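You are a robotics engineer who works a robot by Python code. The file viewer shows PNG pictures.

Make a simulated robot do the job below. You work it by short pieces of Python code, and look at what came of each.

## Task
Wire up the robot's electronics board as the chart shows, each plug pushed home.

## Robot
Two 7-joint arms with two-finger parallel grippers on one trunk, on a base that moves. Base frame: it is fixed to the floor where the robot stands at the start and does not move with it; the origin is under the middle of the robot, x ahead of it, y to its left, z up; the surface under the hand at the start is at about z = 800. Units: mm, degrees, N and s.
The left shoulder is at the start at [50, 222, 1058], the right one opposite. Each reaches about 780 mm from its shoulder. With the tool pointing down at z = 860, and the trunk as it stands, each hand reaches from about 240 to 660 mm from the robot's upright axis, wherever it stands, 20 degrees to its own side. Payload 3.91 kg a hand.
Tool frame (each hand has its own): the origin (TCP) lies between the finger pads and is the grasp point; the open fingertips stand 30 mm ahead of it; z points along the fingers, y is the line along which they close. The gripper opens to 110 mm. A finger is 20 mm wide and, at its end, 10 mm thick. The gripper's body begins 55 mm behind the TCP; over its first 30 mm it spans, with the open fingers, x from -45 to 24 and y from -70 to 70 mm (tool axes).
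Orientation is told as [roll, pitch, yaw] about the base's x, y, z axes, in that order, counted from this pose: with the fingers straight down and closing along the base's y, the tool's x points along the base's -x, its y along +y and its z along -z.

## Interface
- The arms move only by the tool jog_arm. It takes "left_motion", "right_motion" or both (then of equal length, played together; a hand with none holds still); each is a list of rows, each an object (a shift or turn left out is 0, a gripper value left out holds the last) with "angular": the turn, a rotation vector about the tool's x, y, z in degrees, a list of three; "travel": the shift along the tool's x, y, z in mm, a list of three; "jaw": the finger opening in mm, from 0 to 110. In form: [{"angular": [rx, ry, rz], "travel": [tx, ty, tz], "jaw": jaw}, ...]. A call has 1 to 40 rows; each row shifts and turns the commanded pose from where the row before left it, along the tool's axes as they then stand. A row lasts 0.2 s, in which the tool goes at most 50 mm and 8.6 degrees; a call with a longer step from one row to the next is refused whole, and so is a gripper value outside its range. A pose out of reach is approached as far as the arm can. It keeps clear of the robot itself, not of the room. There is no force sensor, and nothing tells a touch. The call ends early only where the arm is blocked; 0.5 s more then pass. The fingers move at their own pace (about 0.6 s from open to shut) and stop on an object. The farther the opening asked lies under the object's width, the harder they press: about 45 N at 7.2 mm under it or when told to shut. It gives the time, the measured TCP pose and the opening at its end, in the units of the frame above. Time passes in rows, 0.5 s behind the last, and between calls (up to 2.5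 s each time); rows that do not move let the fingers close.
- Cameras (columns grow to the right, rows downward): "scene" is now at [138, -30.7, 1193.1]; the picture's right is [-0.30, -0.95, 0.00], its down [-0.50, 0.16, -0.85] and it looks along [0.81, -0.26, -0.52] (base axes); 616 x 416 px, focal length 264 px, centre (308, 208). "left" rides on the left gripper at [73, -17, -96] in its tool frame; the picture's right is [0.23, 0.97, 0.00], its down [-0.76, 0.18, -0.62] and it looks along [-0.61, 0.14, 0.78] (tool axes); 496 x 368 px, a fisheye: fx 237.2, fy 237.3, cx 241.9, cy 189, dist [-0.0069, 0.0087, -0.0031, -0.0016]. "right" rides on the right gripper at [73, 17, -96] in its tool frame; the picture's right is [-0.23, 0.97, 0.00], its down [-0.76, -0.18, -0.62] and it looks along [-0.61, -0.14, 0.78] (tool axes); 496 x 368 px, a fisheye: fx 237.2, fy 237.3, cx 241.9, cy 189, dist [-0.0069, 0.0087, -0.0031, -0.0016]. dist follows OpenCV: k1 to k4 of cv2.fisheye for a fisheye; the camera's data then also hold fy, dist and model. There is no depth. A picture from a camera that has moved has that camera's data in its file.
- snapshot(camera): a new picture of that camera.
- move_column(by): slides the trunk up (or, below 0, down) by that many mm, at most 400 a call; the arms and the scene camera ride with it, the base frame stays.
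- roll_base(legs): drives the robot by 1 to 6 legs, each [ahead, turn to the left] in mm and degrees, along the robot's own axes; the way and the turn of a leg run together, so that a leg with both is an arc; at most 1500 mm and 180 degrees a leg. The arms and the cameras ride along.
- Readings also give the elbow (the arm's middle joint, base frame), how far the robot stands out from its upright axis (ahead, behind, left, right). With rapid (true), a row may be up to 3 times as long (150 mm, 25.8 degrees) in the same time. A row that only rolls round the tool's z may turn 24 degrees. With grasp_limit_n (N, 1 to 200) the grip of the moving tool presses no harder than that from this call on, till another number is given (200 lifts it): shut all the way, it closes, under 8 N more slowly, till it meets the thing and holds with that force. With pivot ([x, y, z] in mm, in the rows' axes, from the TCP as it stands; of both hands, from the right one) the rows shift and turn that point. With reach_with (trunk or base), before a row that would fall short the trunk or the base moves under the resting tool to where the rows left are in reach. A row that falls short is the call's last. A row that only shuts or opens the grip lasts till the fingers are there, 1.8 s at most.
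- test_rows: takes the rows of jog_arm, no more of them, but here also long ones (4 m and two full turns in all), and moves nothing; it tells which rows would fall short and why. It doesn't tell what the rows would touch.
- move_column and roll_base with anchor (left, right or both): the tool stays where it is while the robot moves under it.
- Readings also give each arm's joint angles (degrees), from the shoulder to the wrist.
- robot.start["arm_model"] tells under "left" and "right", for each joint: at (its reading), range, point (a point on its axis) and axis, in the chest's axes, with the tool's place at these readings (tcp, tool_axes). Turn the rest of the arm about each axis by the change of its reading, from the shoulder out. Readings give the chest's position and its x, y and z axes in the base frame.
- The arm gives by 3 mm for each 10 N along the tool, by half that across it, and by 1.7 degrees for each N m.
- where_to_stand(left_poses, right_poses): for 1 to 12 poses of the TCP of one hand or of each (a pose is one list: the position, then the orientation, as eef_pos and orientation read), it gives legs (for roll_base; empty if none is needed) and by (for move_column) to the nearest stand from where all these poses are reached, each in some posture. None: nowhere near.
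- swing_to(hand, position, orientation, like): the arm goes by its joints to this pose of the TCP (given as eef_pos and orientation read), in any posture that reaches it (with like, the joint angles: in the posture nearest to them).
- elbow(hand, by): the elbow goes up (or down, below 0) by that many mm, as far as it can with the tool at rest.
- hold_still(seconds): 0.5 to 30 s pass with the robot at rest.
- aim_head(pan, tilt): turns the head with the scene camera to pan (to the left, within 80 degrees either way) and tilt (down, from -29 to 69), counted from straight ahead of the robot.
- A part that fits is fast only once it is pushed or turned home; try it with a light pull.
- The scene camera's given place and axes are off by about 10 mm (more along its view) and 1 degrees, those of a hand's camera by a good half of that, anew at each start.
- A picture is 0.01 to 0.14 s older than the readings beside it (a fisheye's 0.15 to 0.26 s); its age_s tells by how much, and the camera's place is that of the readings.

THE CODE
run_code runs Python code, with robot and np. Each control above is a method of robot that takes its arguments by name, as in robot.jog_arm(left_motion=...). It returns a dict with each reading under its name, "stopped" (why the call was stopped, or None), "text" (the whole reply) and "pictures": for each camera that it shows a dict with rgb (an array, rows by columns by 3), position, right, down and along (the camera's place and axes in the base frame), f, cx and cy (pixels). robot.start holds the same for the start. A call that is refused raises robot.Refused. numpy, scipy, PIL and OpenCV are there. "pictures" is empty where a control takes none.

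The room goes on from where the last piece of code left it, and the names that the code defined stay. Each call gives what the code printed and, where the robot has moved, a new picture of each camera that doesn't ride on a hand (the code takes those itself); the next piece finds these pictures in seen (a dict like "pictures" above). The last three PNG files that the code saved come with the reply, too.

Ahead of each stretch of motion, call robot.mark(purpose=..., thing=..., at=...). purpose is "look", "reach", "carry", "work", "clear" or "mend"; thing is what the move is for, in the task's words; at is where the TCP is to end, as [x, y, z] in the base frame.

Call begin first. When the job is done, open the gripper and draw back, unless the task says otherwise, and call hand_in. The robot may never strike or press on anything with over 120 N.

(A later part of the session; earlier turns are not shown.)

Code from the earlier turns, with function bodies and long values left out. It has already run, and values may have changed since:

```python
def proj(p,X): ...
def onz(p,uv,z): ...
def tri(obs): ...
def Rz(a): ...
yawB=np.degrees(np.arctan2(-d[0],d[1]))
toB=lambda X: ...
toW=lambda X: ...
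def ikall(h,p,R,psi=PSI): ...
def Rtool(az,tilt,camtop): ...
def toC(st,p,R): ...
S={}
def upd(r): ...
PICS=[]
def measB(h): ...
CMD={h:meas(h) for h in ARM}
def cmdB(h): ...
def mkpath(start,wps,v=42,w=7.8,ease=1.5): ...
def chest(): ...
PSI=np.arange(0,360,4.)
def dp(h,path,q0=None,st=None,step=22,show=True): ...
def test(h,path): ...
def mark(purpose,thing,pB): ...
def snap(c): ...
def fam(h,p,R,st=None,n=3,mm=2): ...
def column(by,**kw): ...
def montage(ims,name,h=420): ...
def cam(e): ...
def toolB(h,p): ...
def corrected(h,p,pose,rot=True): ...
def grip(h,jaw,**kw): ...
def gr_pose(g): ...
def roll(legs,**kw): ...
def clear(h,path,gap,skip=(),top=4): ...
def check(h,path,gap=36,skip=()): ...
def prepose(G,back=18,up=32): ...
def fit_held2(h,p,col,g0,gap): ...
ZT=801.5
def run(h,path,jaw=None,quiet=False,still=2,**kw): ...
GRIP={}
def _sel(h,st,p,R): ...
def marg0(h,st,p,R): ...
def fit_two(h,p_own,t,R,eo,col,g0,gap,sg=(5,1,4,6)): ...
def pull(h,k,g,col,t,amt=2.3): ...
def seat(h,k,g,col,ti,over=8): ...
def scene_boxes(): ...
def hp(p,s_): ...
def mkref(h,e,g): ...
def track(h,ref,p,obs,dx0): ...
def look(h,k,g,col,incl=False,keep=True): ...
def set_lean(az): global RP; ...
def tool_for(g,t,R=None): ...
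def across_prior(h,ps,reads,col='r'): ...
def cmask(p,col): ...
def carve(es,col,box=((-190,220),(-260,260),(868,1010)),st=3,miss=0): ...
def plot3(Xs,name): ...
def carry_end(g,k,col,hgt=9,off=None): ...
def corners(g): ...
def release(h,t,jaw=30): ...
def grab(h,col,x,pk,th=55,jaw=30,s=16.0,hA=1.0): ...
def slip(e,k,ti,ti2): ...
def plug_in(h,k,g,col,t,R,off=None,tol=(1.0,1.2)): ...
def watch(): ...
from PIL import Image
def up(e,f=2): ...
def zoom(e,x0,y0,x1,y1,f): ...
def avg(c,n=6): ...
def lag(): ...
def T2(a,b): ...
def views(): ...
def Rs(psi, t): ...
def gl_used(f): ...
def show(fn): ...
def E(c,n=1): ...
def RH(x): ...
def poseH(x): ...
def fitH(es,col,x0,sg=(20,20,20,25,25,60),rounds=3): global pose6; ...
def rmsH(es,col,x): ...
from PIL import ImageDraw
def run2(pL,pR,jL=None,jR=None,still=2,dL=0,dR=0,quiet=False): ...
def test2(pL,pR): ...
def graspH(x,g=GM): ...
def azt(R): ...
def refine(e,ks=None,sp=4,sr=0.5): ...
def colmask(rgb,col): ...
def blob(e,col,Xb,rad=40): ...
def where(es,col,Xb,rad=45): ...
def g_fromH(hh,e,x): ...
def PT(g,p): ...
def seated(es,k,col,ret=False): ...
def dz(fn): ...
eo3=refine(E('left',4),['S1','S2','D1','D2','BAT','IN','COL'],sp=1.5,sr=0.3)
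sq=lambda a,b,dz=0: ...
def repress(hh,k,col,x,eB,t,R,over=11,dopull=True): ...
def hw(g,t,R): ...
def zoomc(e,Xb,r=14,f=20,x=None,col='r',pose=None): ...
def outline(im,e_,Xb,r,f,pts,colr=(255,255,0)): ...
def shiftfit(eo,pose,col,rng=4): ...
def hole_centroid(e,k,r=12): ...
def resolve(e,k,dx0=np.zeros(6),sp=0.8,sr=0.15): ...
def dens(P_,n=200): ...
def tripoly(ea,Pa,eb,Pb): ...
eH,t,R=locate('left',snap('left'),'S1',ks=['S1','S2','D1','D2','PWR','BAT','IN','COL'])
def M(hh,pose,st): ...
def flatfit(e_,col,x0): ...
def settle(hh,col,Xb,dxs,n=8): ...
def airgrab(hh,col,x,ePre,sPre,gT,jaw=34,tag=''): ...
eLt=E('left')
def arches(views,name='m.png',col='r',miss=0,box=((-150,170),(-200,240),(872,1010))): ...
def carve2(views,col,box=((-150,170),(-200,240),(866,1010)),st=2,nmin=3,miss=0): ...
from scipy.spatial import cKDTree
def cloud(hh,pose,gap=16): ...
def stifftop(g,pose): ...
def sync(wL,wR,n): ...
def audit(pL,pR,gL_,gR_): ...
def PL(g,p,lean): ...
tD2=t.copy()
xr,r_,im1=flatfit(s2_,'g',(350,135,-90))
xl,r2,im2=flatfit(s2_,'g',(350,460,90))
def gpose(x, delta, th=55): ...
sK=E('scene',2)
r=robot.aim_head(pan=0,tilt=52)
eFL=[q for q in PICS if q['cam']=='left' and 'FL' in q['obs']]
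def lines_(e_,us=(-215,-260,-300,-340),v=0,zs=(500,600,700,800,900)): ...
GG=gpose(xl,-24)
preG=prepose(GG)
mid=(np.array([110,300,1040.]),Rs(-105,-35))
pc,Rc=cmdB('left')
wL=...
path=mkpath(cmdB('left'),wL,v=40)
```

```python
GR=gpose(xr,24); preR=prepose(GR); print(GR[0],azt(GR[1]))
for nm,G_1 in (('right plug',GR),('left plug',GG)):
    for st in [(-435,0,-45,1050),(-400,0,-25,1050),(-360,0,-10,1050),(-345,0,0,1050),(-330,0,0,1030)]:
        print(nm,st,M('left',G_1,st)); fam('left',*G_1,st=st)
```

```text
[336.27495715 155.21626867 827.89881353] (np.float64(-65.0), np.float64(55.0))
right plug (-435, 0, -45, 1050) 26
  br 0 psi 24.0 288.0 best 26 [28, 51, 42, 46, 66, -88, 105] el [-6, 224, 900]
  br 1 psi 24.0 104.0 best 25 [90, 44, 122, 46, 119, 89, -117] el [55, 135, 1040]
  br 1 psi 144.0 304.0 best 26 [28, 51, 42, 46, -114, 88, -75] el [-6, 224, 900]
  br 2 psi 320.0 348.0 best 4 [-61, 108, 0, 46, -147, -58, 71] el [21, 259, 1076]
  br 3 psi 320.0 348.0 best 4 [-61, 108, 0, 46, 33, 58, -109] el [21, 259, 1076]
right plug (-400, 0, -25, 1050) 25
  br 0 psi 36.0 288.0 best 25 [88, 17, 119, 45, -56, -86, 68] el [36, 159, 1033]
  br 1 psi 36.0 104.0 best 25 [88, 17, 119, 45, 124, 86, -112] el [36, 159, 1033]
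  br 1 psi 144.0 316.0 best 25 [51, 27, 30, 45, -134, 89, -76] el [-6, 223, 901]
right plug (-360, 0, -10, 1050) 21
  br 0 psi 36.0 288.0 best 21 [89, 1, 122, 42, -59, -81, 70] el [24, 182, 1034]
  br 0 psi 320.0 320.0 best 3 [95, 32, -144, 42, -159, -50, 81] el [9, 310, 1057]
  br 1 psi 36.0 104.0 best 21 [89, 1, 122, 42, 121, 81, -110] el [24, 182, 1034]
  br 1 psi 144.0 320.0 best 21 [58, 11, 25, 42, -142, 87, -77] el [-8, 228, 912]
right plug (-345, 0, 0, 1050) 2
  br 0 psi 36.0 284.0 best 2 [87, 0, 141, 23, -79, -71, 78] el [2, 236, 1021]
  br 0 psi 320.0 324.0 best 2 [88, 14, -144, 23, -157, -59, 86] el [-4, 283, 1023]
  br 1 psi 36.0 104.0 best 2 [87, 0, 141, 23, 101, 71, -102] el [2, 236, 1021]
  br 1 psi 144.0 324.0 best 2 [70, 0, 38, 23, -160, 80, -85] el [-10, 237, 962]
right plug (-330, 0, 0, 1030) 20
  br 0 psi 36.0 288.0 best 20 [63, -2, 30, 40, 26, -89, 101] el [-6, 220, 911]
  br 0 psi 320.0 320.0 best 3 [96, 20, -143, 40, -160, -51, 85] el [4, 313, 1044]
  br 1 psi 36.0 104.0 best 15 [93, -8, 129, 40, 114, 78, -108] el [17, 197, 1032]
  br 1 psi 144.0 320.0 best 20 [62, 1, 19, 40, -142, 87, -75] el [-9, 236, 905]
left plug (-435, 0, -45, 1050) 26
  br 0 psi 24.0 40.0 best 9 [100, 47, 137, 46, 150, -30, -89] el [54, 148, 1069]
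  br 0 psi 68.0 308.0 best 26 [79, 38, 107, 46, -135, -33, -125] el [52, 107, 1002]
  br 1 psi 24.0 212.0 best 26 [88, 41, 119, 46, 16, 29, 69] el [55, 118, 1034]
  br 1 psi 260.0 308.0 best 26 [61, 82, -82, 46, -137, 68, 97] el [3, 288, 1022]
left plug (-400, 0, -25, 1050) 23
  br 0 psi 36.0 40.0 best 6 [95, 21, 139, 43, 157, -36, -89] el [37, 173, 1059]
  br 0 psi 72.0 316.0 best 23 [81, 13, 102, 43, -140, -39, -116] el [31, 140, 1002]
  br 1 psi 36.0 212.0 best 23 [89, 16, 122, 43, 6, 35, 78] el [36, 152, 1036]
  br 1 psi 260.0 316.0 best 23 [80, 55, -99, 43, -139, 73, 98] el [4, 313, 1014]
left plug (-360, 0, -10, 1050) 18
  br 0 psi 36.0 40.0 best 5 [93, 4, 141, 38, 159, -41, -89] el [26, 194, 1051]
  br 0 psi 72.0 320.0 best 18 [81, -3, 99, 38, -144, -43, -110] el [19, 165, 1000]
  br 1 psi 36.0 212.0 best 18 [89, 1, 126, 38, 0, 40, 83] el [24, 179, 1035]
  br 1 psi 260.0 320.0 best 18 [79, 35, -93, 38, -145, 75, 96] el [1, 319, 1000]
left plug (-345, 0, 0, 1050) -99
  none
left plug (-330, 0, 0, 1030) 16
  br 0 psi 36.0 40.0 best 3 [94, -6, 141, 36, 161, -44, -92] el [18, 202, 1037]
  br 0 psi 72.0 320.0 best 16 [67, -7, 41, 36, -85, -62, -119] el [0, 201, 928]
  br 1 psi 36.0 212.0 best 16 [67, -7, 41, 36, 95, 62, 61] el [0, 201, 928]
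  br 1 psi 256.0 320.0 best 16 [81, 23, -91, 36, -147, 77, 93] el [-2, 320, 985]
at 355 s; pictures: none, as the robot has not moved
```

```python
def outm(hh,pose,st):
    # best joint margin with the elbow out and q6<0
    Q,ok=None,None
    r=ikall(hh,*toC(st,*pose),PSI) if False else None
    return r
dz(_sel); dz(dp)
```

```text
_sel: ikall h build_list1 toC st, p R call3 list_extend1 PSI list_append1 call6 call0 unpack_sequence3 =>Q, m; =>el; len PSI call1 =>N; len m call1 to_bool pop_jump_if_true(to L1) return_const((None, -99)) h 'right' compare_op(bool(==)) pop_jump_if_false(to L2) PSI jump_forward(to L3) 360 PSI - 360 % =>ps_; np .where ps_ 20 compare_op(>=) ps_ 150 compare_op(<=) & el None N build_slice2 2 build_tuple2 [] st 3 [] + 930 compare_op(>) & call1 0 [] =>k; len k call1 to_bool pop_jump_if_true(to L4) return_const((None, -99)) k, m k [] .argmax call0 [] =>j, Q; j [] m, j [] build_tuple2 RET;

dp: st copy1 to_bool pop_jump_if_true(to L1) ; chest call0 =>st; np .array q0 pop_jump_if_not_none(to L2) S h '_joint angles' + [] jump_forward(to L3) q0 call1 =>q0; q0 None [] =>prevQ; np .array 99.0 build_list1 call1 =>val; build_list0 =>hist; enumerate path call1 get_iter for_iter(to L10) unpack_sequence2 =>i; unpack_sequence2 =>p, R; ikall h build_list1 toC st, p R call3 list_extend1 PSI list_append1 call6 call0 unpack_sequence3 =>Q, m; =>el; len m call1 to_bool pop_jump_if_false(to L5) np .minimum m, el None None build_slice2 2 build_tuple2 [] st 3 [] + 900 - 2 / call2 =>m, m; -5 compare_op(>) =>k, Q; k [] m, k [] el, k [] =>el, m; =>Q; len m call1 to_bool pop_jump_if_true(to L7) show to_bool pop_jump_if_false(to L6) print 'dp: no ik at' i call2 ; ; return_const((-99, None)) np .abs Q None None build_slice2 None build_tuple2 [] prevQ None [] - call1 .max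 2 call1 =>D; np .where D step compare_op(<) np .minimum val None [] m None None build_slice2 None build_tuple2 [] call2 0.01 m None None build_slice2 None build_tuple2 [] * + 0.002 D * - -999 call3 =>sc; sc .argmax 1 call1 =>b; sc .max 1 call1 =>val; val .max call0 -900 compare_op(bool(<)) pop_jump_if_false(to L9) show to_bool pop_jump_if_false(to L8) print 'dp: broken at' i 'of' len path call1 call4 ; ; return_const((-98, None)) hist .append Q b m build_tuple3 call1 ; Q =>prevQ; jump_backward(to L4) end_for ; val .argmax call0 =>j; build_list0 =>qs; build_list0 =>ms; hist None None -1 build_slice3 [] get_iter for_iter(to L12) unpack_sequence3 =>Q; =>b; =>m; qs .append Q j [] call1 ; ms .append m j [] call1 ; b j [] =>j; jump_backward(to L11) end_for ; min ms call1 np .array qs None None -1 build_slice3 [] call1 build_tuple2 RET;
at 355 s; pictures: none, as the robot has not moved
```

```python
seq=[(-435,0,0,1203),(-435,0,-15,1203),(-435,0,-30,1203),(-435,0,-45,1203),(-435,0,-45,1140),(-435,0,-45,1070)]
for p_ in [(150,420,1000),(200,400,1000),(200,450,980),(220,400,1050),(180,500,960)]:
    for psi,tl in [(-112,-50),(-112,-25),(-140,-45)]:
        print(p_,psi,tl,[M('left',(np.array(p_,float),Rs(psi,tl)),s_) for s_ in seq])
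```

```text
(150, 420, 1000) -112 -50 [30, 25, 19, 16, 9, 3]
(150, 420, 1000) -112 -25 [36, 32, 21, 13, 5, 0]
(150, 420, 1000) -140 -45 [45, 43, 31, 30, 22, 14]
(200, 400, 1000) -112 -50 [34, 30, 25, 18, 11, 6]
(200, 400, 1000) -112 -25 [19, 35, 29, 16, 9, 1]
(200, 400, 1000) -140 -45 [48, 45, 35, 31, 24, 17]
(200, 450, 980) -112 -50 [29, 34, 34, 25, 19, 12]
(200, 450, 980) -112 -25 [8, 38, 36, 21, 14, 7]
(200, 450, 980) -140 -45 [47, 52, 41, 30, 27, 22]
(220, 400, 1050) -112 -50 [27, 29, 22, 15, 9, 3]
(220, 400, 1050) -112 -25 [-1, 32, 26, 12, 5, -2]
(220, 400, 1050) -140 -45 [46, 43, 34, 27, 20, 13]
(180, 500, 960) -112 -50 [32, 40, 35, 33, 25, 18]
(180, 500, 960) -112 -25 [9, 37, 35, 25, 17, 11]
(180, 500, 960) -140 -45 [46, 61, 38, 24, 23, 20]
at 355 s; pictures: none, as the robot has not moved
```

```python
h='left'
mid=(np.array([195,465,970.]),Rs(-118,-50))
mark('clear','green plug in D2',cmdB('left')[0]+[-32,8,70])
release('left',tD2,30)
pc,Rc=cmdB('left')
wL=[(pc+[-17,0,24],Rc),(pc+[-32,8,70],Rc),(np.array([-65,50,1020.]),Rs(-18,22)),(np.array([20,240,1050.]),Rs(-65,-8)),mid]
pL=mkpath(cmdB('left'),wL,v=42); check('left',pL,gap=30,skip=('D2','plugD2'))
pR=mkpath(cmdB('right'),[(np.array([80,-55,1100.]),Rtool(90,30,False))],v=25)
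dR=len(pL)-len(pR); pR2=[cmdB('right')]*dR+pR
print([int(cKDTree(cloud('left',a)).query(cloud('right',b))[0].min()) for a,b in zip(pL,pR2)],test2(pL,pR2))
run2(pL[:5],[],still=0,quiet=True)
mark('reach','green cable for COLOUR and D1',mid[0])
run2(pL[5:],pR2[5:])
print(S['stands out'],toB(np.array(S['right_elbow'])).round(0),toB(np.array(S['left_elbow'])).round(0))
Image.fromarray(up(snap('scene'),2)).save('a_scene.png')
```

```text
23 rows; margin 16 | every row is in reach | [('finger', 'hub', 15.6, 0), ('finger', 'board', 47.6, 0), ('finger', 'plugM4', 51.2, 0), ('finger', 'plugM3', 51.6, 0)]
[152, 151, 146, 147, 156, 173, 191, 210, 230, 250, 271, 293, 316, 337, 357, 354, 344, 332, 324, 316, 306, 302, 301] every row is in reach
left at [195.2 464.9 972. ] err [ 0.2 -0.1  2. ] [ 0.1  0.4 -0.3] gap 30.9 q [94, 37, -124, 57, 56, -65, -79]
right at [  79.8  -53.9 1098.2] err [-0.2  1.1 -1.8] [-0.4  0.2  0.2] gap 30.8 q [85, 28, -70, 80, 101, -83, -39]
[665.0, 293.0, 506.0, 415.0] [-114. -346. 1186.] [-137.  383. 1207.]
at 362 s; pictures: scene, a_scene.png
```

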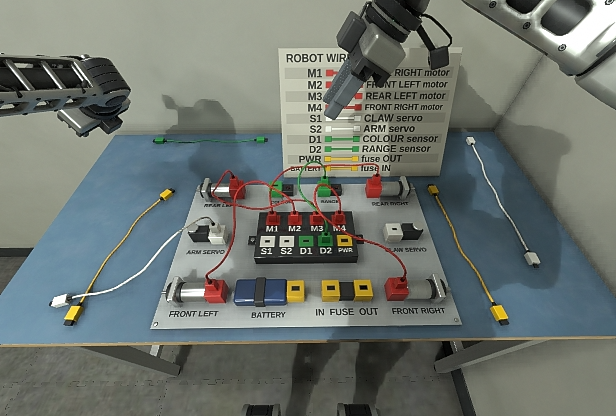

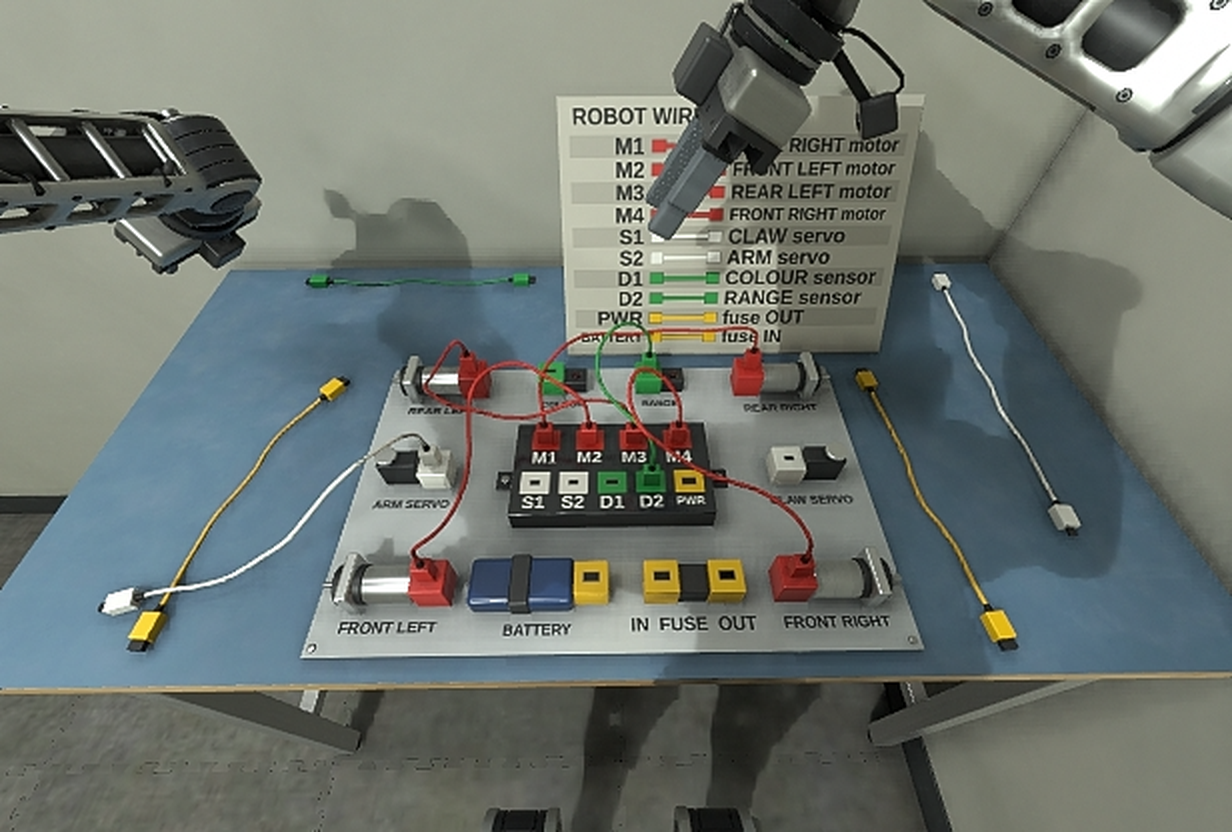

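```python
A_=eFL[-1]
Image.fromarray(np.hstack([zoom(A_['p'],0,0,180,210,4),zoom(eo3['p'],0,0,180,210,4)])).save('m.png')
def T3(a,b):
    X=tri([(cam(A_),np.array(a)/2),(cam(eo3),np.array(b)/2)]); X=X[0] if isinstance(X,tuple) else X
    return toB(X).round(0),(np.array(proj(cam(A_),X)).ravel()*2-a).round(0)
for n_1,a,b in [('hole1',(275,92),(250,45)),('hole2',(238,130),(218,70)),('plate corner',(228,215),(202,148)),('hip disc',(172,305),(145,210)),('pelvis tip',(165,385),(135,265))]:
    print(n_1,T3(a,b))
```

```text
hole1 (array([-403., -134.,  534.]), array([ 1., -0.]))
hole2 (array([-404.,  -99.,  626.]), array([1., 0.]))
plate corner (array([-439., -223.,  674.]), array([1., 0.]))
hip disc (array([-436., -152.,  822.]), array([-0., -0.]))
pelvis tip (array([-390., -106.,  910.]), array([1., 0.]))
at 362 s; pictures: m.png
```

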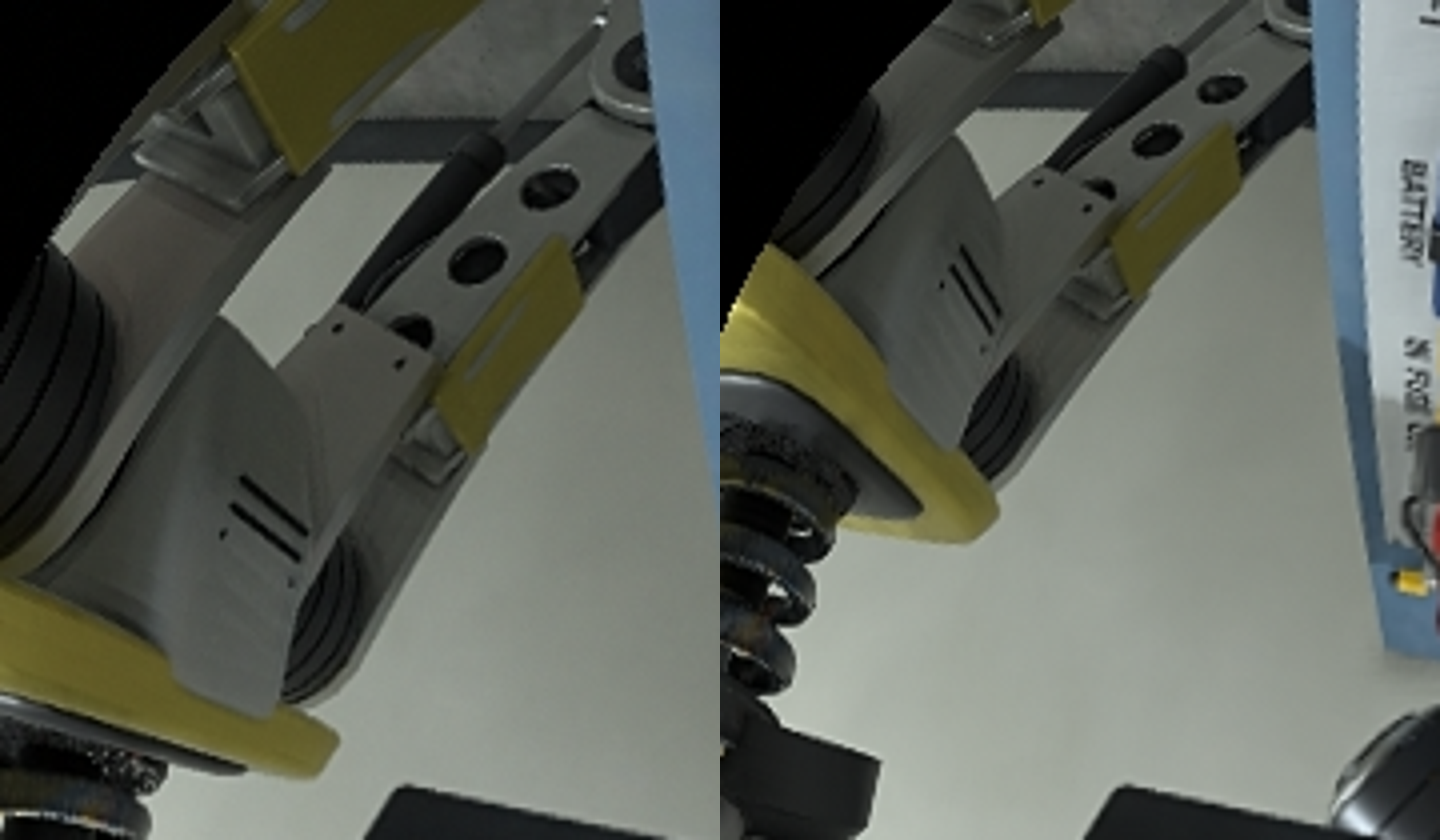

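```python
def keepcmd(hh,lagB):
    p_,R_=measB(hh); CMD[hh]=(toW(p_-lagB),Rz(yawB)@R_)
mark('reach','green cable for COLOUR and D1',mid[0])
r=roll([(0,-44)],anchor='left'); print(r['text'][:200])
r=column(-135,anchor='left')
robot.hold_still(seconds=0.5); upd(robot.hold_still(seconds=0.5)) if False else None
print(chest(),measB('left')[0],cmdB('left')[0],S['left_joint angles'],toB(np.array(S['left_elbow'])).round(0),measB('right')[0])
Image.fromarray(up(snap('left'),2)).save('a_left.png')
```

```text
roll None [-435.    -1.1  -44.9 1203.1]
time: 369.4
left_eef_pos: [958.1, 330.5, 972.1]
left_orientation: [-0.4, 49.9, -134.1]
left_finger_gap: 30.9
left_joint angles: [108.8, 120.7, -117.1, 90.4, 29.2, -74.9, -89.1]
left_elbow: [613.7, 364
column None [227.7, 53.9, 1066.1] [-310.0, 173.0]
(np.float64(-433.37376240748677), np.float64(-1.0124468532181932), np.float64(-44.94903482105237), np.float64(1066.1)) [199.92607386 458.16975815 973.        ] [195. 465. 970.] [105.2, 119.8, -90.3, 94.0, 34.4, -90.8, -107.0] [-142.  399. 1032.] [-104.59705237 -400.2599452   964.3       ]
at 373 s; pictures: scene, a_left.png
```

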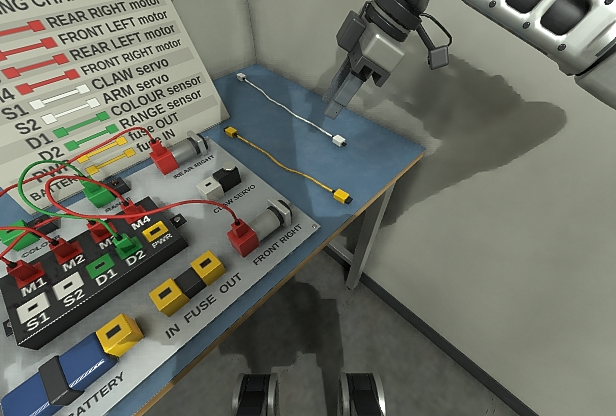

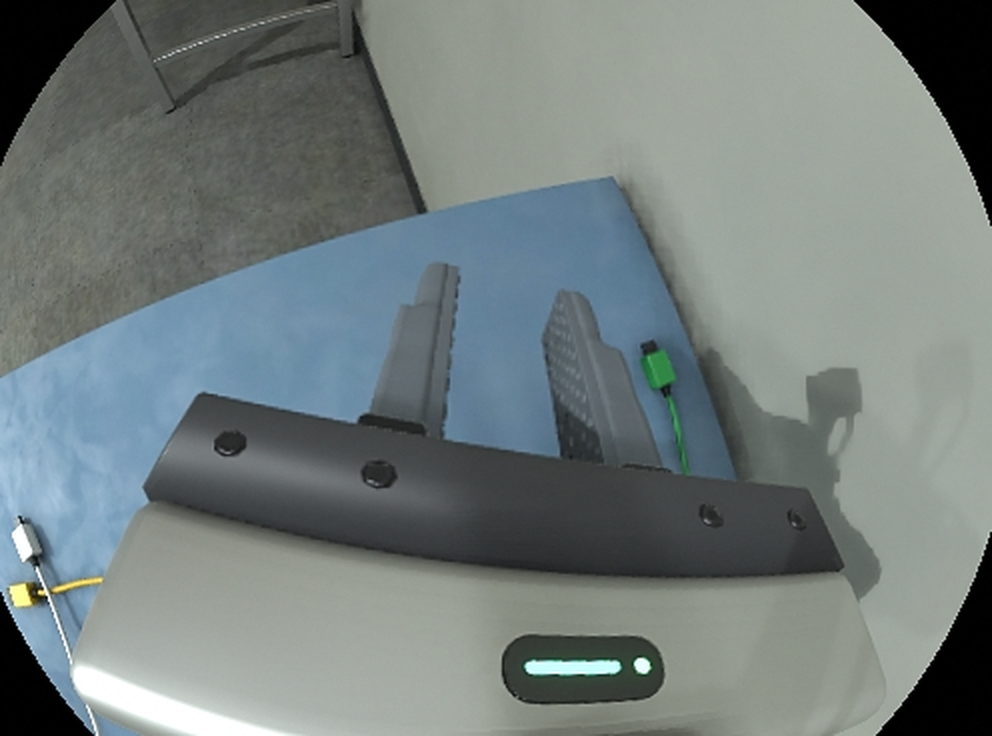

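```python
h='left'; keepcmd('left',np.array([0,0,2.]))
eM={'cam':'left','p':snap('left')}
xl2,r_,im_=flatfit(eM,'g',xl); print(xl,xl2,r_)
GG=gpose(xl2,-21); preG=prepose(GG); print(GG[0],azt(GG[1]),clear('left',[GG],38,top=3))
path=mkpath(cmdB('left'),[(preG[0]+[-25,-8,30],preG[1]),preG],v=28); check('left',path,gap=38)
mark('reach','green cable for COLOUR and D1',preG[0])
run('left',path,jaw=38)
pk=snap('left'); eM2={'cam':'left','p':pk}
xl3,r_,im2=flatfit(eM2,'g',xl2); print(xl3,r_, toB(np.array(S['left_elbow'])).round(0))
Image.fromarray(up(pk,2)).save('a_left.png'); montage(im_+im2,'m.png',300)
```

```text
[347.20710415 449.2275808   91.53857392] [351.63479605 452.97783847  90.34014428] 0.9886937194614264
[343.46868807 419.64012804 827.89881353] (np.float64(69.0), np.float64(55.0)) [('finger', 'table', 2.0, 0), ('body', 'back', 7.7, 0), ('finger', 'back', 18.7, 0)]
9 rows; margin 25 | every row is in reach | [('body', 'back', 9.6, 8), ('finger', 'back', 20.6, 8), ('finger', 'table', 34.0, 8), ('wrist', 'back', 43.9, 8)]
left at [340.  414.2 859.4] err [-1.6 -0.3 -0.5] [-0.2  0.2 -0. ] gap 37.7 q [89, 80, -116, 45, 51, -67, -82] zc 1069.0
[350.00981565 454.33302671  89.95037341] 1.2315450965744184 [  12.  278. 1063.]
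at 375 s; pictures: scene, a_left.png, m.png
```

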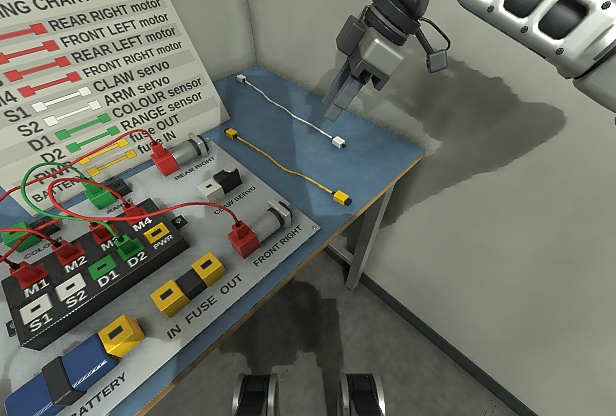

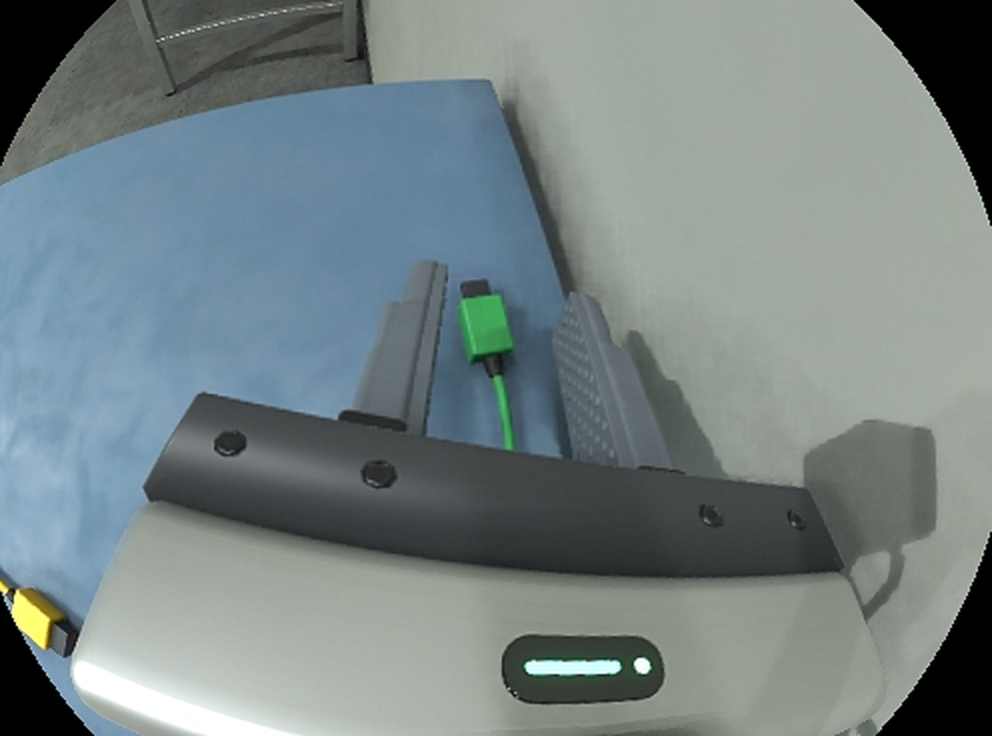

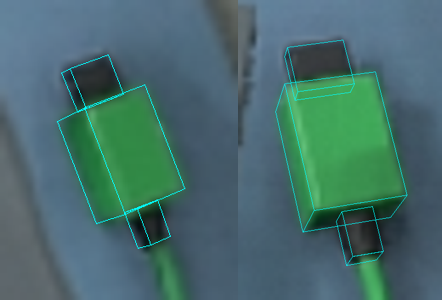

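```python
for e_,px in ((eM,(417/2,210/2)),(eM,(385/2,130/2)),(eM,(358/2,55/2)),(eM2,(363/2,60/2))): print(toB(np.array(onz(cam(e_),px,0)).ravel()).round(0))
for e_,px in ((eM2,(492/2,82/2)),(eM2,(550/2,240/2))): print('table edge',toB(np.array(onz(cam(e_),px,ZT)).ravel()).round(0))
GG=gpose(xl3,-22); Gc=corrected('left',pk,GG); print(clear('left',[GG],38,top=3))
path=mkpath(cmdB('left'),[(Gc[0]+[0,0,14],Gc[1]),Gc],v=20); print(test('left',path))
mark('reach','green cable for COLOUR and D1',Gc[0])
run('left',path,jaw=36)
pg=snap('left'); z1=measB('left')[0][2]
xf,r_,im0=flatfit({'cam':'left','p':pg},'g',xl3); t,R=toolB('left',pg)
cen=np.r_[xf[:2]-11.5*np.array([np.cos(np.radians(xf[2])),np.sin(np.radians(xf[2]))]),ZT+6]
print(xf,r_,'centre in tool',(R.T@(cen-t)).round(1),'nominal',(gr_pose([34.84-11.5,0,-20.4,55,55])[0]).round(1))
Image.fromarray(zoom(pg,180,100,320,240,5)).save('m.png')
```

```text
[ 402. 1054.    0.]
[ 392. 1350.    0.]
[ 390. 1717.    0.]
[ 396. 1715.    0.]
table edge [392. 596. 802.]
table edge [392. 483. 802.]
[('finger', 'table', 2.0, 0), ('body', 'back', 11.2, 0), ('finger', 'back', 20.5, 0)]
every row is in reach
left at [344.8 419.7 828.5] err [ 1.  -1.5  1.2] [-0.2  0.  -0.2] gap 35.9 q [80, 76, -118, 38, 57, -60, -80] zc 1069.0
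[352.2771618  453.70276396  89.89877149] 1.0454432742775932 centre in tool [-5.1 -1.6 31.1] nominal [-3.3  0.  30.8]
at 376 s; pictures: scene, m.png
```

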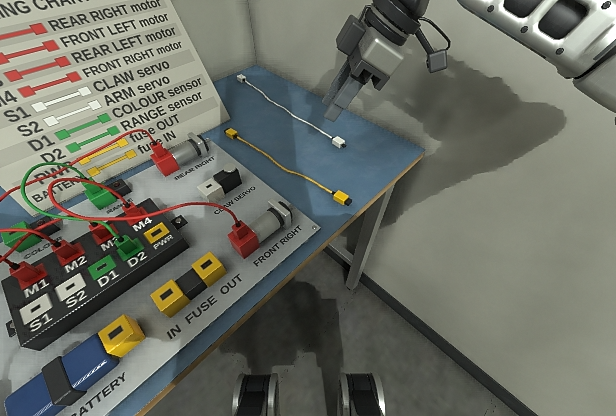

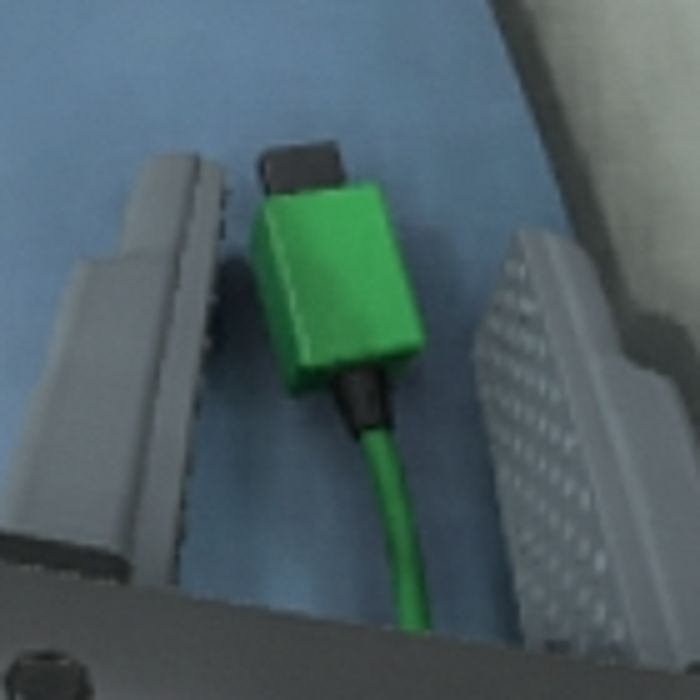

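```python
grip('left',0); upd(robot.hold_still(seconds=0.5))
pc_=snap('left')
g0=np.array([34.5,0.2,-21.5,55,55.]); t,R=toolB('left',pc_); g0[3]=g0[4]=np.degrees(np.arccos(-R[2,2]))
g0[2]=across_prior('left',[pg,pc_],[z1,measB('left')[0][2]],'g')
g,im_=fit_held2('left',pc_,'g',g0,S['left_finger_gap']); g=np.array(g); print(g0.round(2),g.round(2),S['left_finger_gap'])
montage([zoom(pc_,190,110,290,220,4),im_],'m.png',440)
```

```text
gap 15.9 None
[ 34.5    0.2  -22.26  55.19  55.19] [ 35.98   0.96 -22.26  55.19  55.19] 15.9
Traceback (most recent call last):
  File "code212", line 7, in <module>
    montage([zoom(pc_,190,110,290,220,4),im_],'m.png',440)
    ~~~~~~~^^^^^^^^^^^^^^^^^^^^^^^^^^^^^^^^^^^^^^^^^^^^^^^
  File "code21", line 61, in montage
    ims=[i.resize((int(i.width*h/i.height),h)) for i in ims]; o=Image.new('RGB',(sum(i.width for i in ims),h)); x=0
                       ^^^^^^^
AttributeError: 'numpy.ndarray' object has no attribute 'width'
at 377 s; pictures: scene
```

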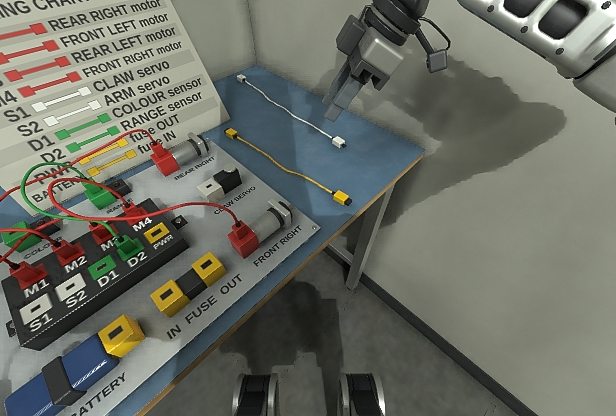

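```python
montage([Image.fromarray(zoom(pc_,190,110,290,220,4)),im_],'m.png',440)
gA=g.copy(); GRIP['left']={'g':gA,'col':'g'}
pa,Ra=cmdB('left')
wps=[(pa+[-4,0,22],Ra),(np.array([300,405,930.]),Rs(-112,-48)),(np.array([235,390,1010.]),Rs(-112,-30))]
path=mkpath((pa,Ra),wps,v=28); check('left',path,gap=16)
st0=chest()
for p_,psi,tl in [((235,390,1010),-112,-30),((200,420,1040),-115,-30),((190,400,1060),-120,-20),((190,400,1100),-120,-20)]:
    po=(np.array(p_,float),Rs(psi,tl)); po2=(po[0]+[0,0,135],po[1])
    print(p_,M('left',po,st0),[M('left',po2,(-435,0,hd,1203)) for hd in (-45,-30,-15,0)])
```

```text
10 rows; margin 1 | every row is in reach | [('body', 'back', 10.1, 0), ('finger', 'table', 11.7, 0), ('finger', 'back', 29.7, 0), ('body', 'table', 31.2, 0)]
(235, 390, 1010) 4 [4, 16, 25, -99]
(200, 420, 1040) 0 [0, 9, 22, 13]
(190, 400, 1060) -6 [-6, 6, 19, 3]
(190, 400, 1100) -11 [-12, 6, 18, -99]
at 377 s; pictures: scene, m.png
```

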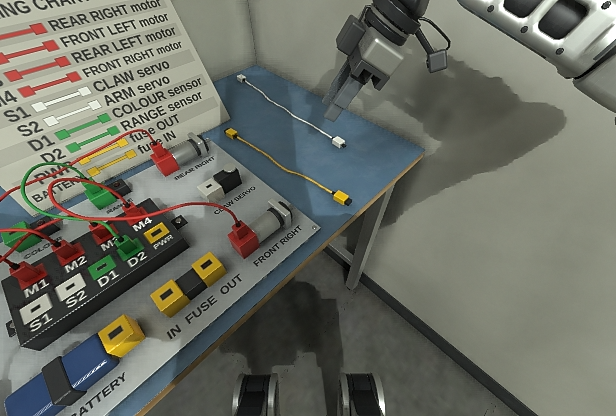

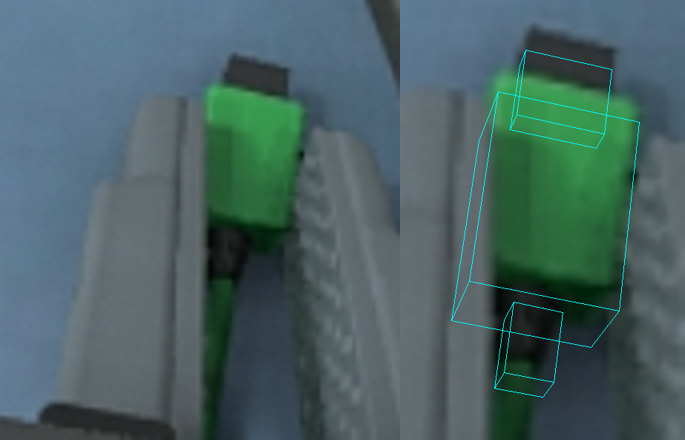

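```python
g0[0]=38.2
g,im_=fit_held2('left',pc_,'g',g0,S['left_finger_gap']); gA=np.array(g); print(gA.round(2)); GRIP['left']={'g':gA,'col':'g'}
montage([im_],'m.png',400)
endp=(np.array([205,465,965.]),Rs(-122,-50))
print([M('left',(endp[0]+[0,0,135],endp[1]),(-435,0,hd,1203)) for hd in (-45,-30,-15,0)])
wps=[(pa+[-5,0,22],Ra),(np.array([300,425,915.]),Rs(-115,-53)),endp]
path=mkpath((pa,Ra),wps,v=26); check('left',path,gap=16)
```

```text
[ 39.05   0.92 -22.26  55.19  55.19]
[20, 25, 33, 38]
10 rows; margin 15 | every row is in reach | [('body', 'back', 10.4, 0), ('finger', 'table', 11.5, 0), ('finger', 'back', 30.0, 0), ('body', 'table', 31.1, 0)]
at 377 s; pictures: scene, m.png
```

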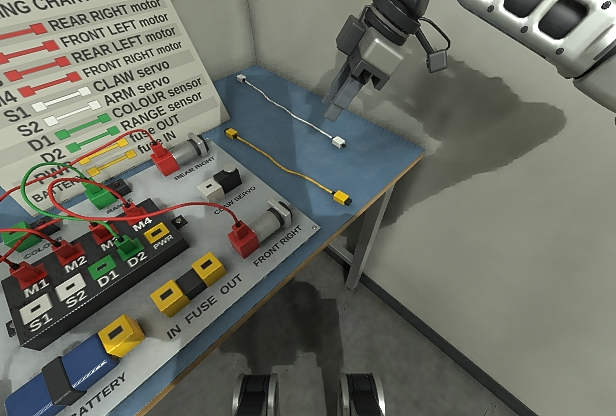

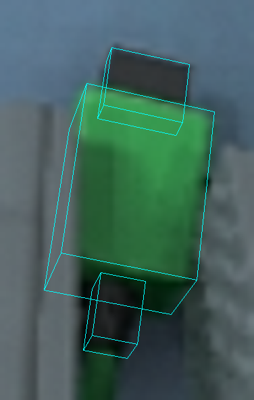

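```python
mark('carry','green cable for COLOUR and D1',endp[0]+[0,0,135])
run('left',path)
r=column(135)
r=roll([(0,45)],anchor='left')
upd(robot.hold_still(seconds=0.5))
keepcmd('left',np.array([0,0,2.])); keepcmd('right',np.array([0,0,-1.5]))
print(chest(),measB('left')[0],S['left_joint angles'],measB('right')[0],S['left_finger_gap'])
pc2=snap('left'); g,im_=fit_held2('left',pc2,'g',gA,S['left_finger_gap']); print(np.round(g,2))
Image.fromarray(up(snap('scene'),2)).save('a_scene.png'); montage([Image.fromarray(zoom(pc2,190,110,290,220,4)),im_],'m.png',440)
```

```text
left at [206.  464.2 965.7] err [ 1.  -0.8  0.7] [ 0.2 -0.1  0. ] gap 15.9 q [108, 121, -93, 93, 34, -86, -110] zc 1069.2
column None [227.0, 54.8, 1203.2] [-445.0, 38.0]
roll None [-433.6   -1.1    0.4 1200.6]
(np.float64(-433.6633345657499), np.float64(-1.0908558141783256), np.float64(0.35096517894763046), np.float64(1200.6)) [ 207.36671646  464.74294898 1100.3       ] [98.1, 41.9, -101.6, 59.5, 49.0, -76.9, -98.3] [  79.87269511  -49.24525568 1097.4       ] 15.7
[ 38.97   0.58 -22.26  55.19  55.19]
at 390 s; pictures: scene, a_scene.png, m.png
```

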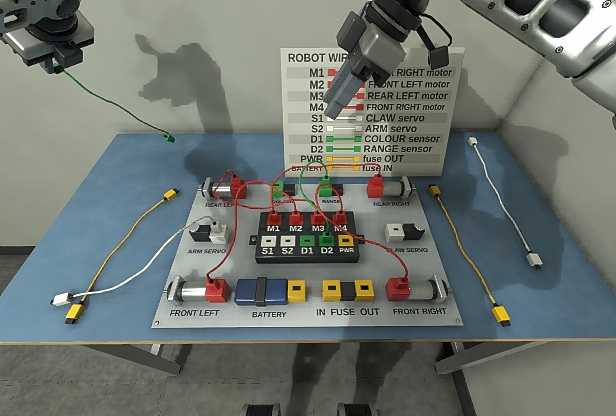

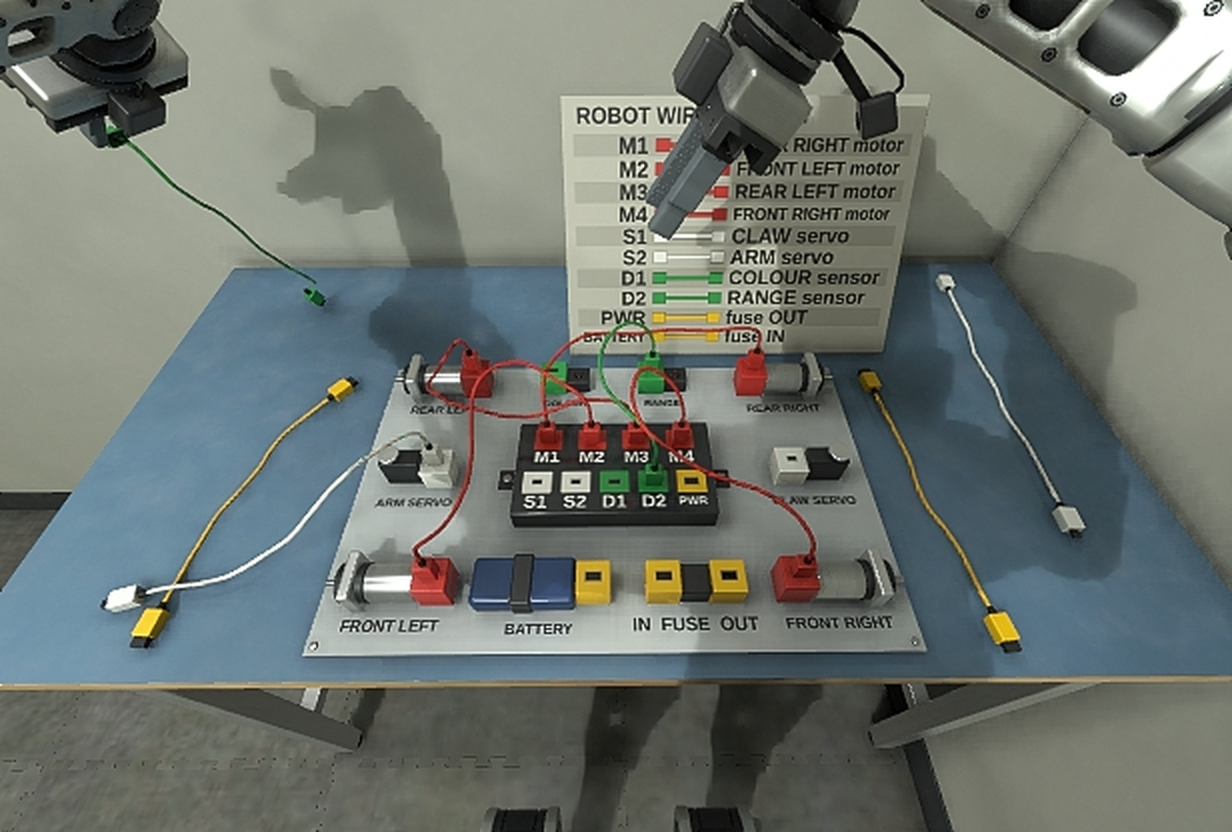

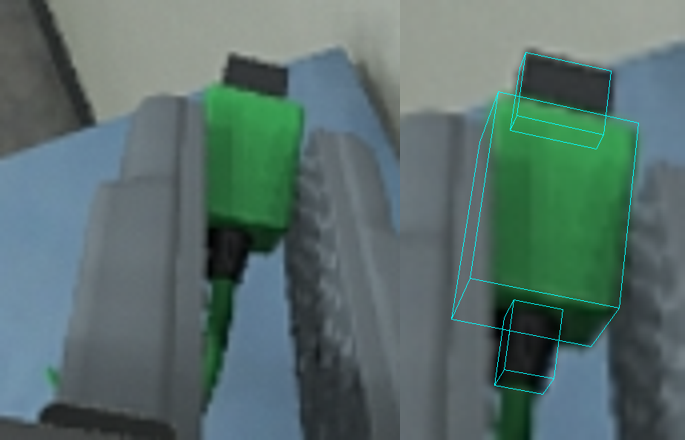

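```python
gA=np.array(g); GRIP['left']['g']=gA
pa,Ra=cmdB('left')
wps=[(np.array([185,440,1190.]),Rs(-118,-22)),(np.array([130,330,1270.]),Rs(-112,15)),(np.array([92,135,1285.]),Rs(-108,35))]
path=mkpath((pa,Ra),wps,v=27,ease=4); check('left',path,gap=16)
print(test('left',path)[:60])
if test('left',path).startswith('every'):
    mark('carry','green cable for COLOUR and D1',wps[-1][0])
    run('left',path); upd(robot.hold_still(seconds=2.5))
    s1=refine(E('scene',3),['S1','S2','D1','PWR','BAT','IN','OUT','CLAW']); e1=E('right')
    Image.fromarray(up(s1['p'],2)).save('a_scene.png'); Image.fromarray(up(e1['p'],2)).save('a_right.png')
```

```text
dp: no ik at 6
21 rows; margin -99 | left hand would fall short: row 7, 8, 11 (row 7: the arm is stretched; short by 15.0 mm and 4.0 degrees; another posture of the arm reaches the last pose; with reach_with the robot looks for a place from which the rows are in reac | [('body', 'back', 152.2, 0), ('finger', 'back', 162.9, 0), ('cam', 'back', 185.9, 4), ('wrist', 'back', 186.4, 5)]
left hand would fall short: row 7, 8, 11 (row 7: the arm is
at 393 s; pictures: scene
```

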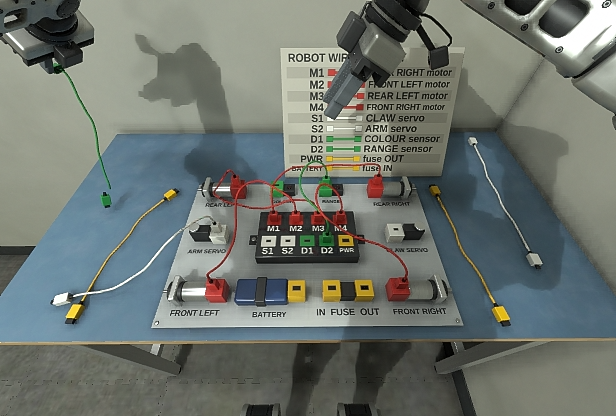

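```python
pa,Ra=cmdB('left')
wps=[(np.array([150,450,1170.]),Rs(-120,-35)),(np.array([70,370,1240.]),Rs(-112,0)),(np.array([65,250,1280.]),Rs(-108,28)),(np.array([85,135,1285.]),Rs(-106,35))]
path=mkpath((pa,Ra),wps,v=25,w=6.5,ease=4); check('left',path,gap=16)
if test('left',path).startswith('every'):
    mark('carry','green cable for COLOUR and D1',wps[-1][0])
    run('left',path); upd(robot.hold_still(seconds=2.5))
    s1=refine(E('scene',3),['S1','S2','D1','PWR','BAT','IN','OUT','CLAW']); e1=E('right')
    Image.fromarray(up(s1['p'],2)).save('a_scene.png'); Image.fromarray(up(e1['p'],2)).save('a_right.png')
```

```text
24 rows; margin 9 | every row is in reach | [('body', 'back', 154.6, 0), ('finger', 'back', 164.8, 0), ('cam', 'back', 194.4, 0), ('wrist', 'back', 195.6, 0)]
left at [  82.6  135.5 1287. ] err [-2.4  0.5  2. ] [ 0.  -0.3 -0.3] gap 15.7 q [116, 25, -90, 47, 136, -105, -70] zc 1200.5
refine ['S1', 'S2', 'D1', 'PWR', 'BAT', 'IN', 'OUT', 'CLAW'] [-0.63 -0.43  0.42 -0.04  0.07  0.02] rms px 0.04
at 404 s; pictures: scene, a_scene.png, a_right.png
```

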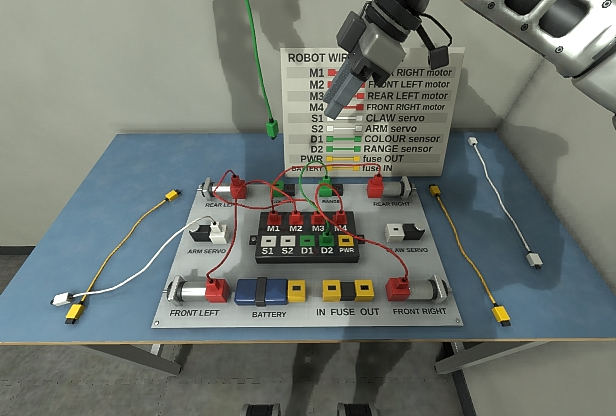

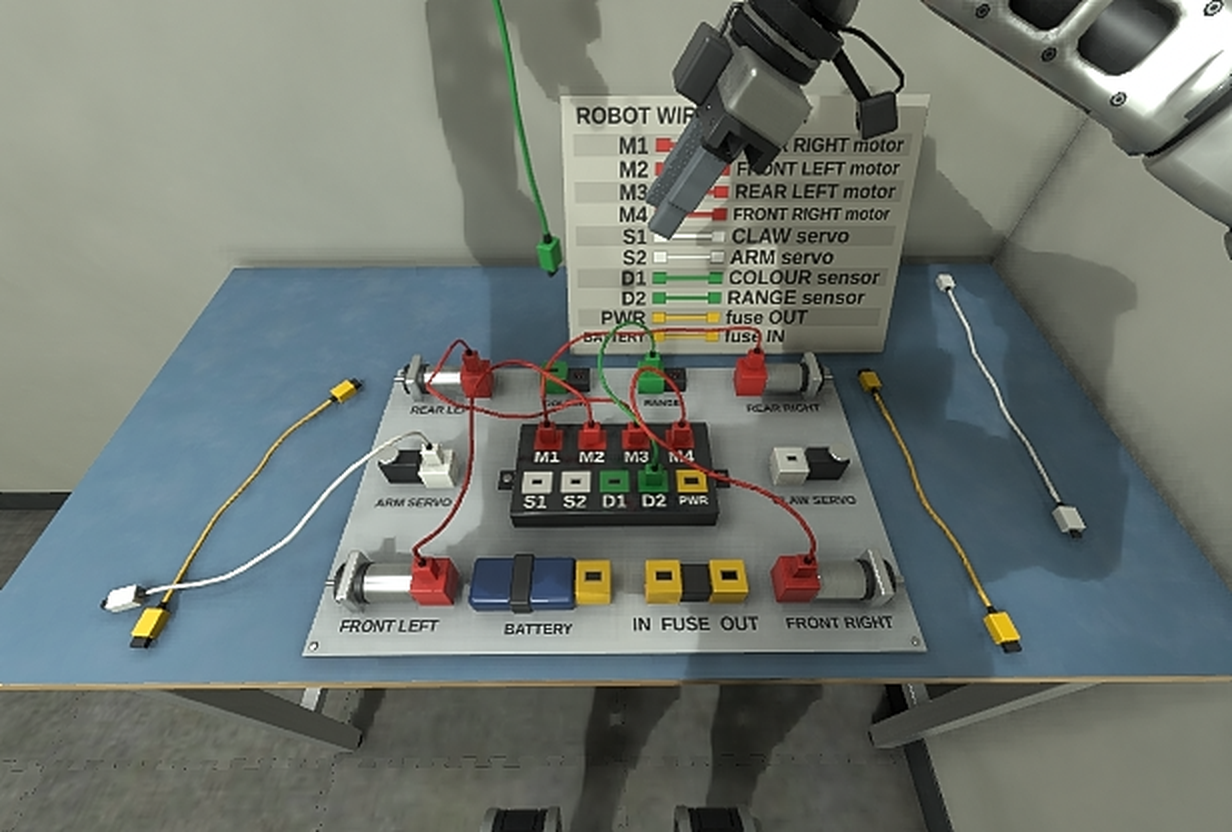

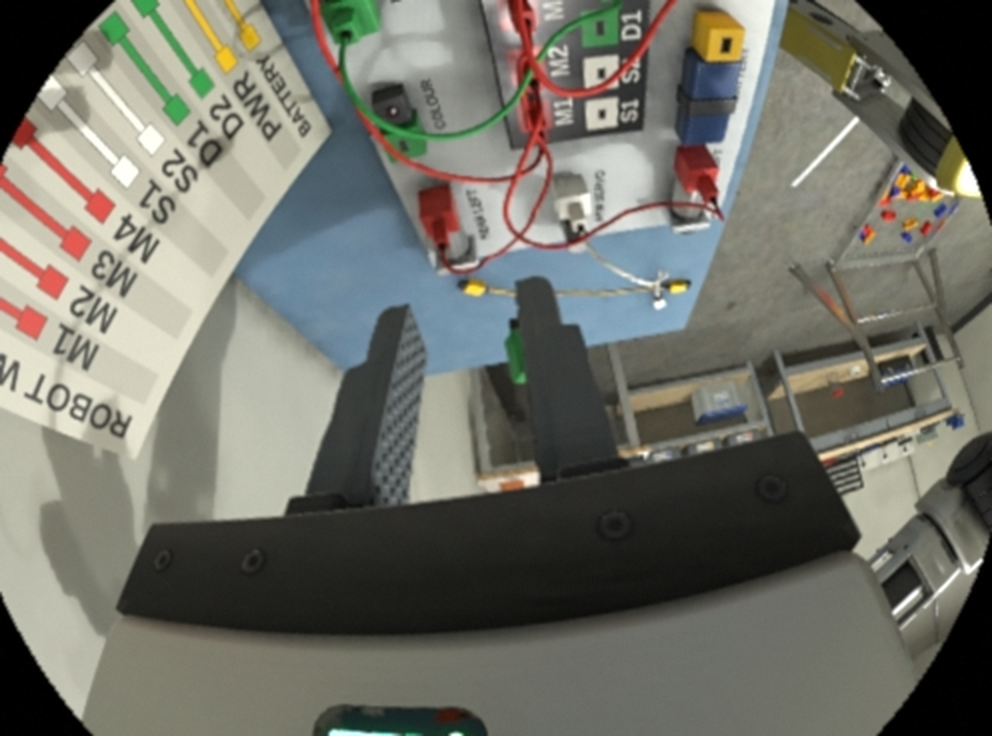

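```python
s1b=E('scene',2); s1b['dx']=s1['dx']; e1=E('right')
c=blob(s1b,'g',[65,60,1040],60); print(c)
X=tri([(cam(s1b),c+0.5),(cam(e1),(262,177))]); X=toB(X[0] if isinstance(X,tuple) else X); print(X)
res_=[]
for yaw in (50,75,100,125):
    x,sd,im_=fitH([s1b],'g',[*(X+[0,0,-11]),0,0,yaw],sg=(1,5,5,8,8,30)); res_.append((rmsH([s1b],'g',x)[0],x)); print(x.round(1),res_[-1][0])
Image.fromarray(np.hstack([zoomc(s1b,X,12,12)]+[zoomc(s1b,X,12,12,x,'g') for _,x in res_])).save('m.png')
```

```text
[268.50595238 130.20238095]
[  68.35082813   64.15571139 1039.31319001]
[  60.7   61.8 1034.2   -0.1   -3.8   65. ] 1.4914144481590232
[  60.9   61.8 1034.    -0.1   -3.8   65. ] 1.493318909723094
[  64.4   62.3 1031.4   -0.2   -3.2   64.9] 1.4966718124876415
[  68.6   63.3 1026.    -1.7    7.2  139.7] 1.8015556557883177
at 405 s; pictures: m.png
```

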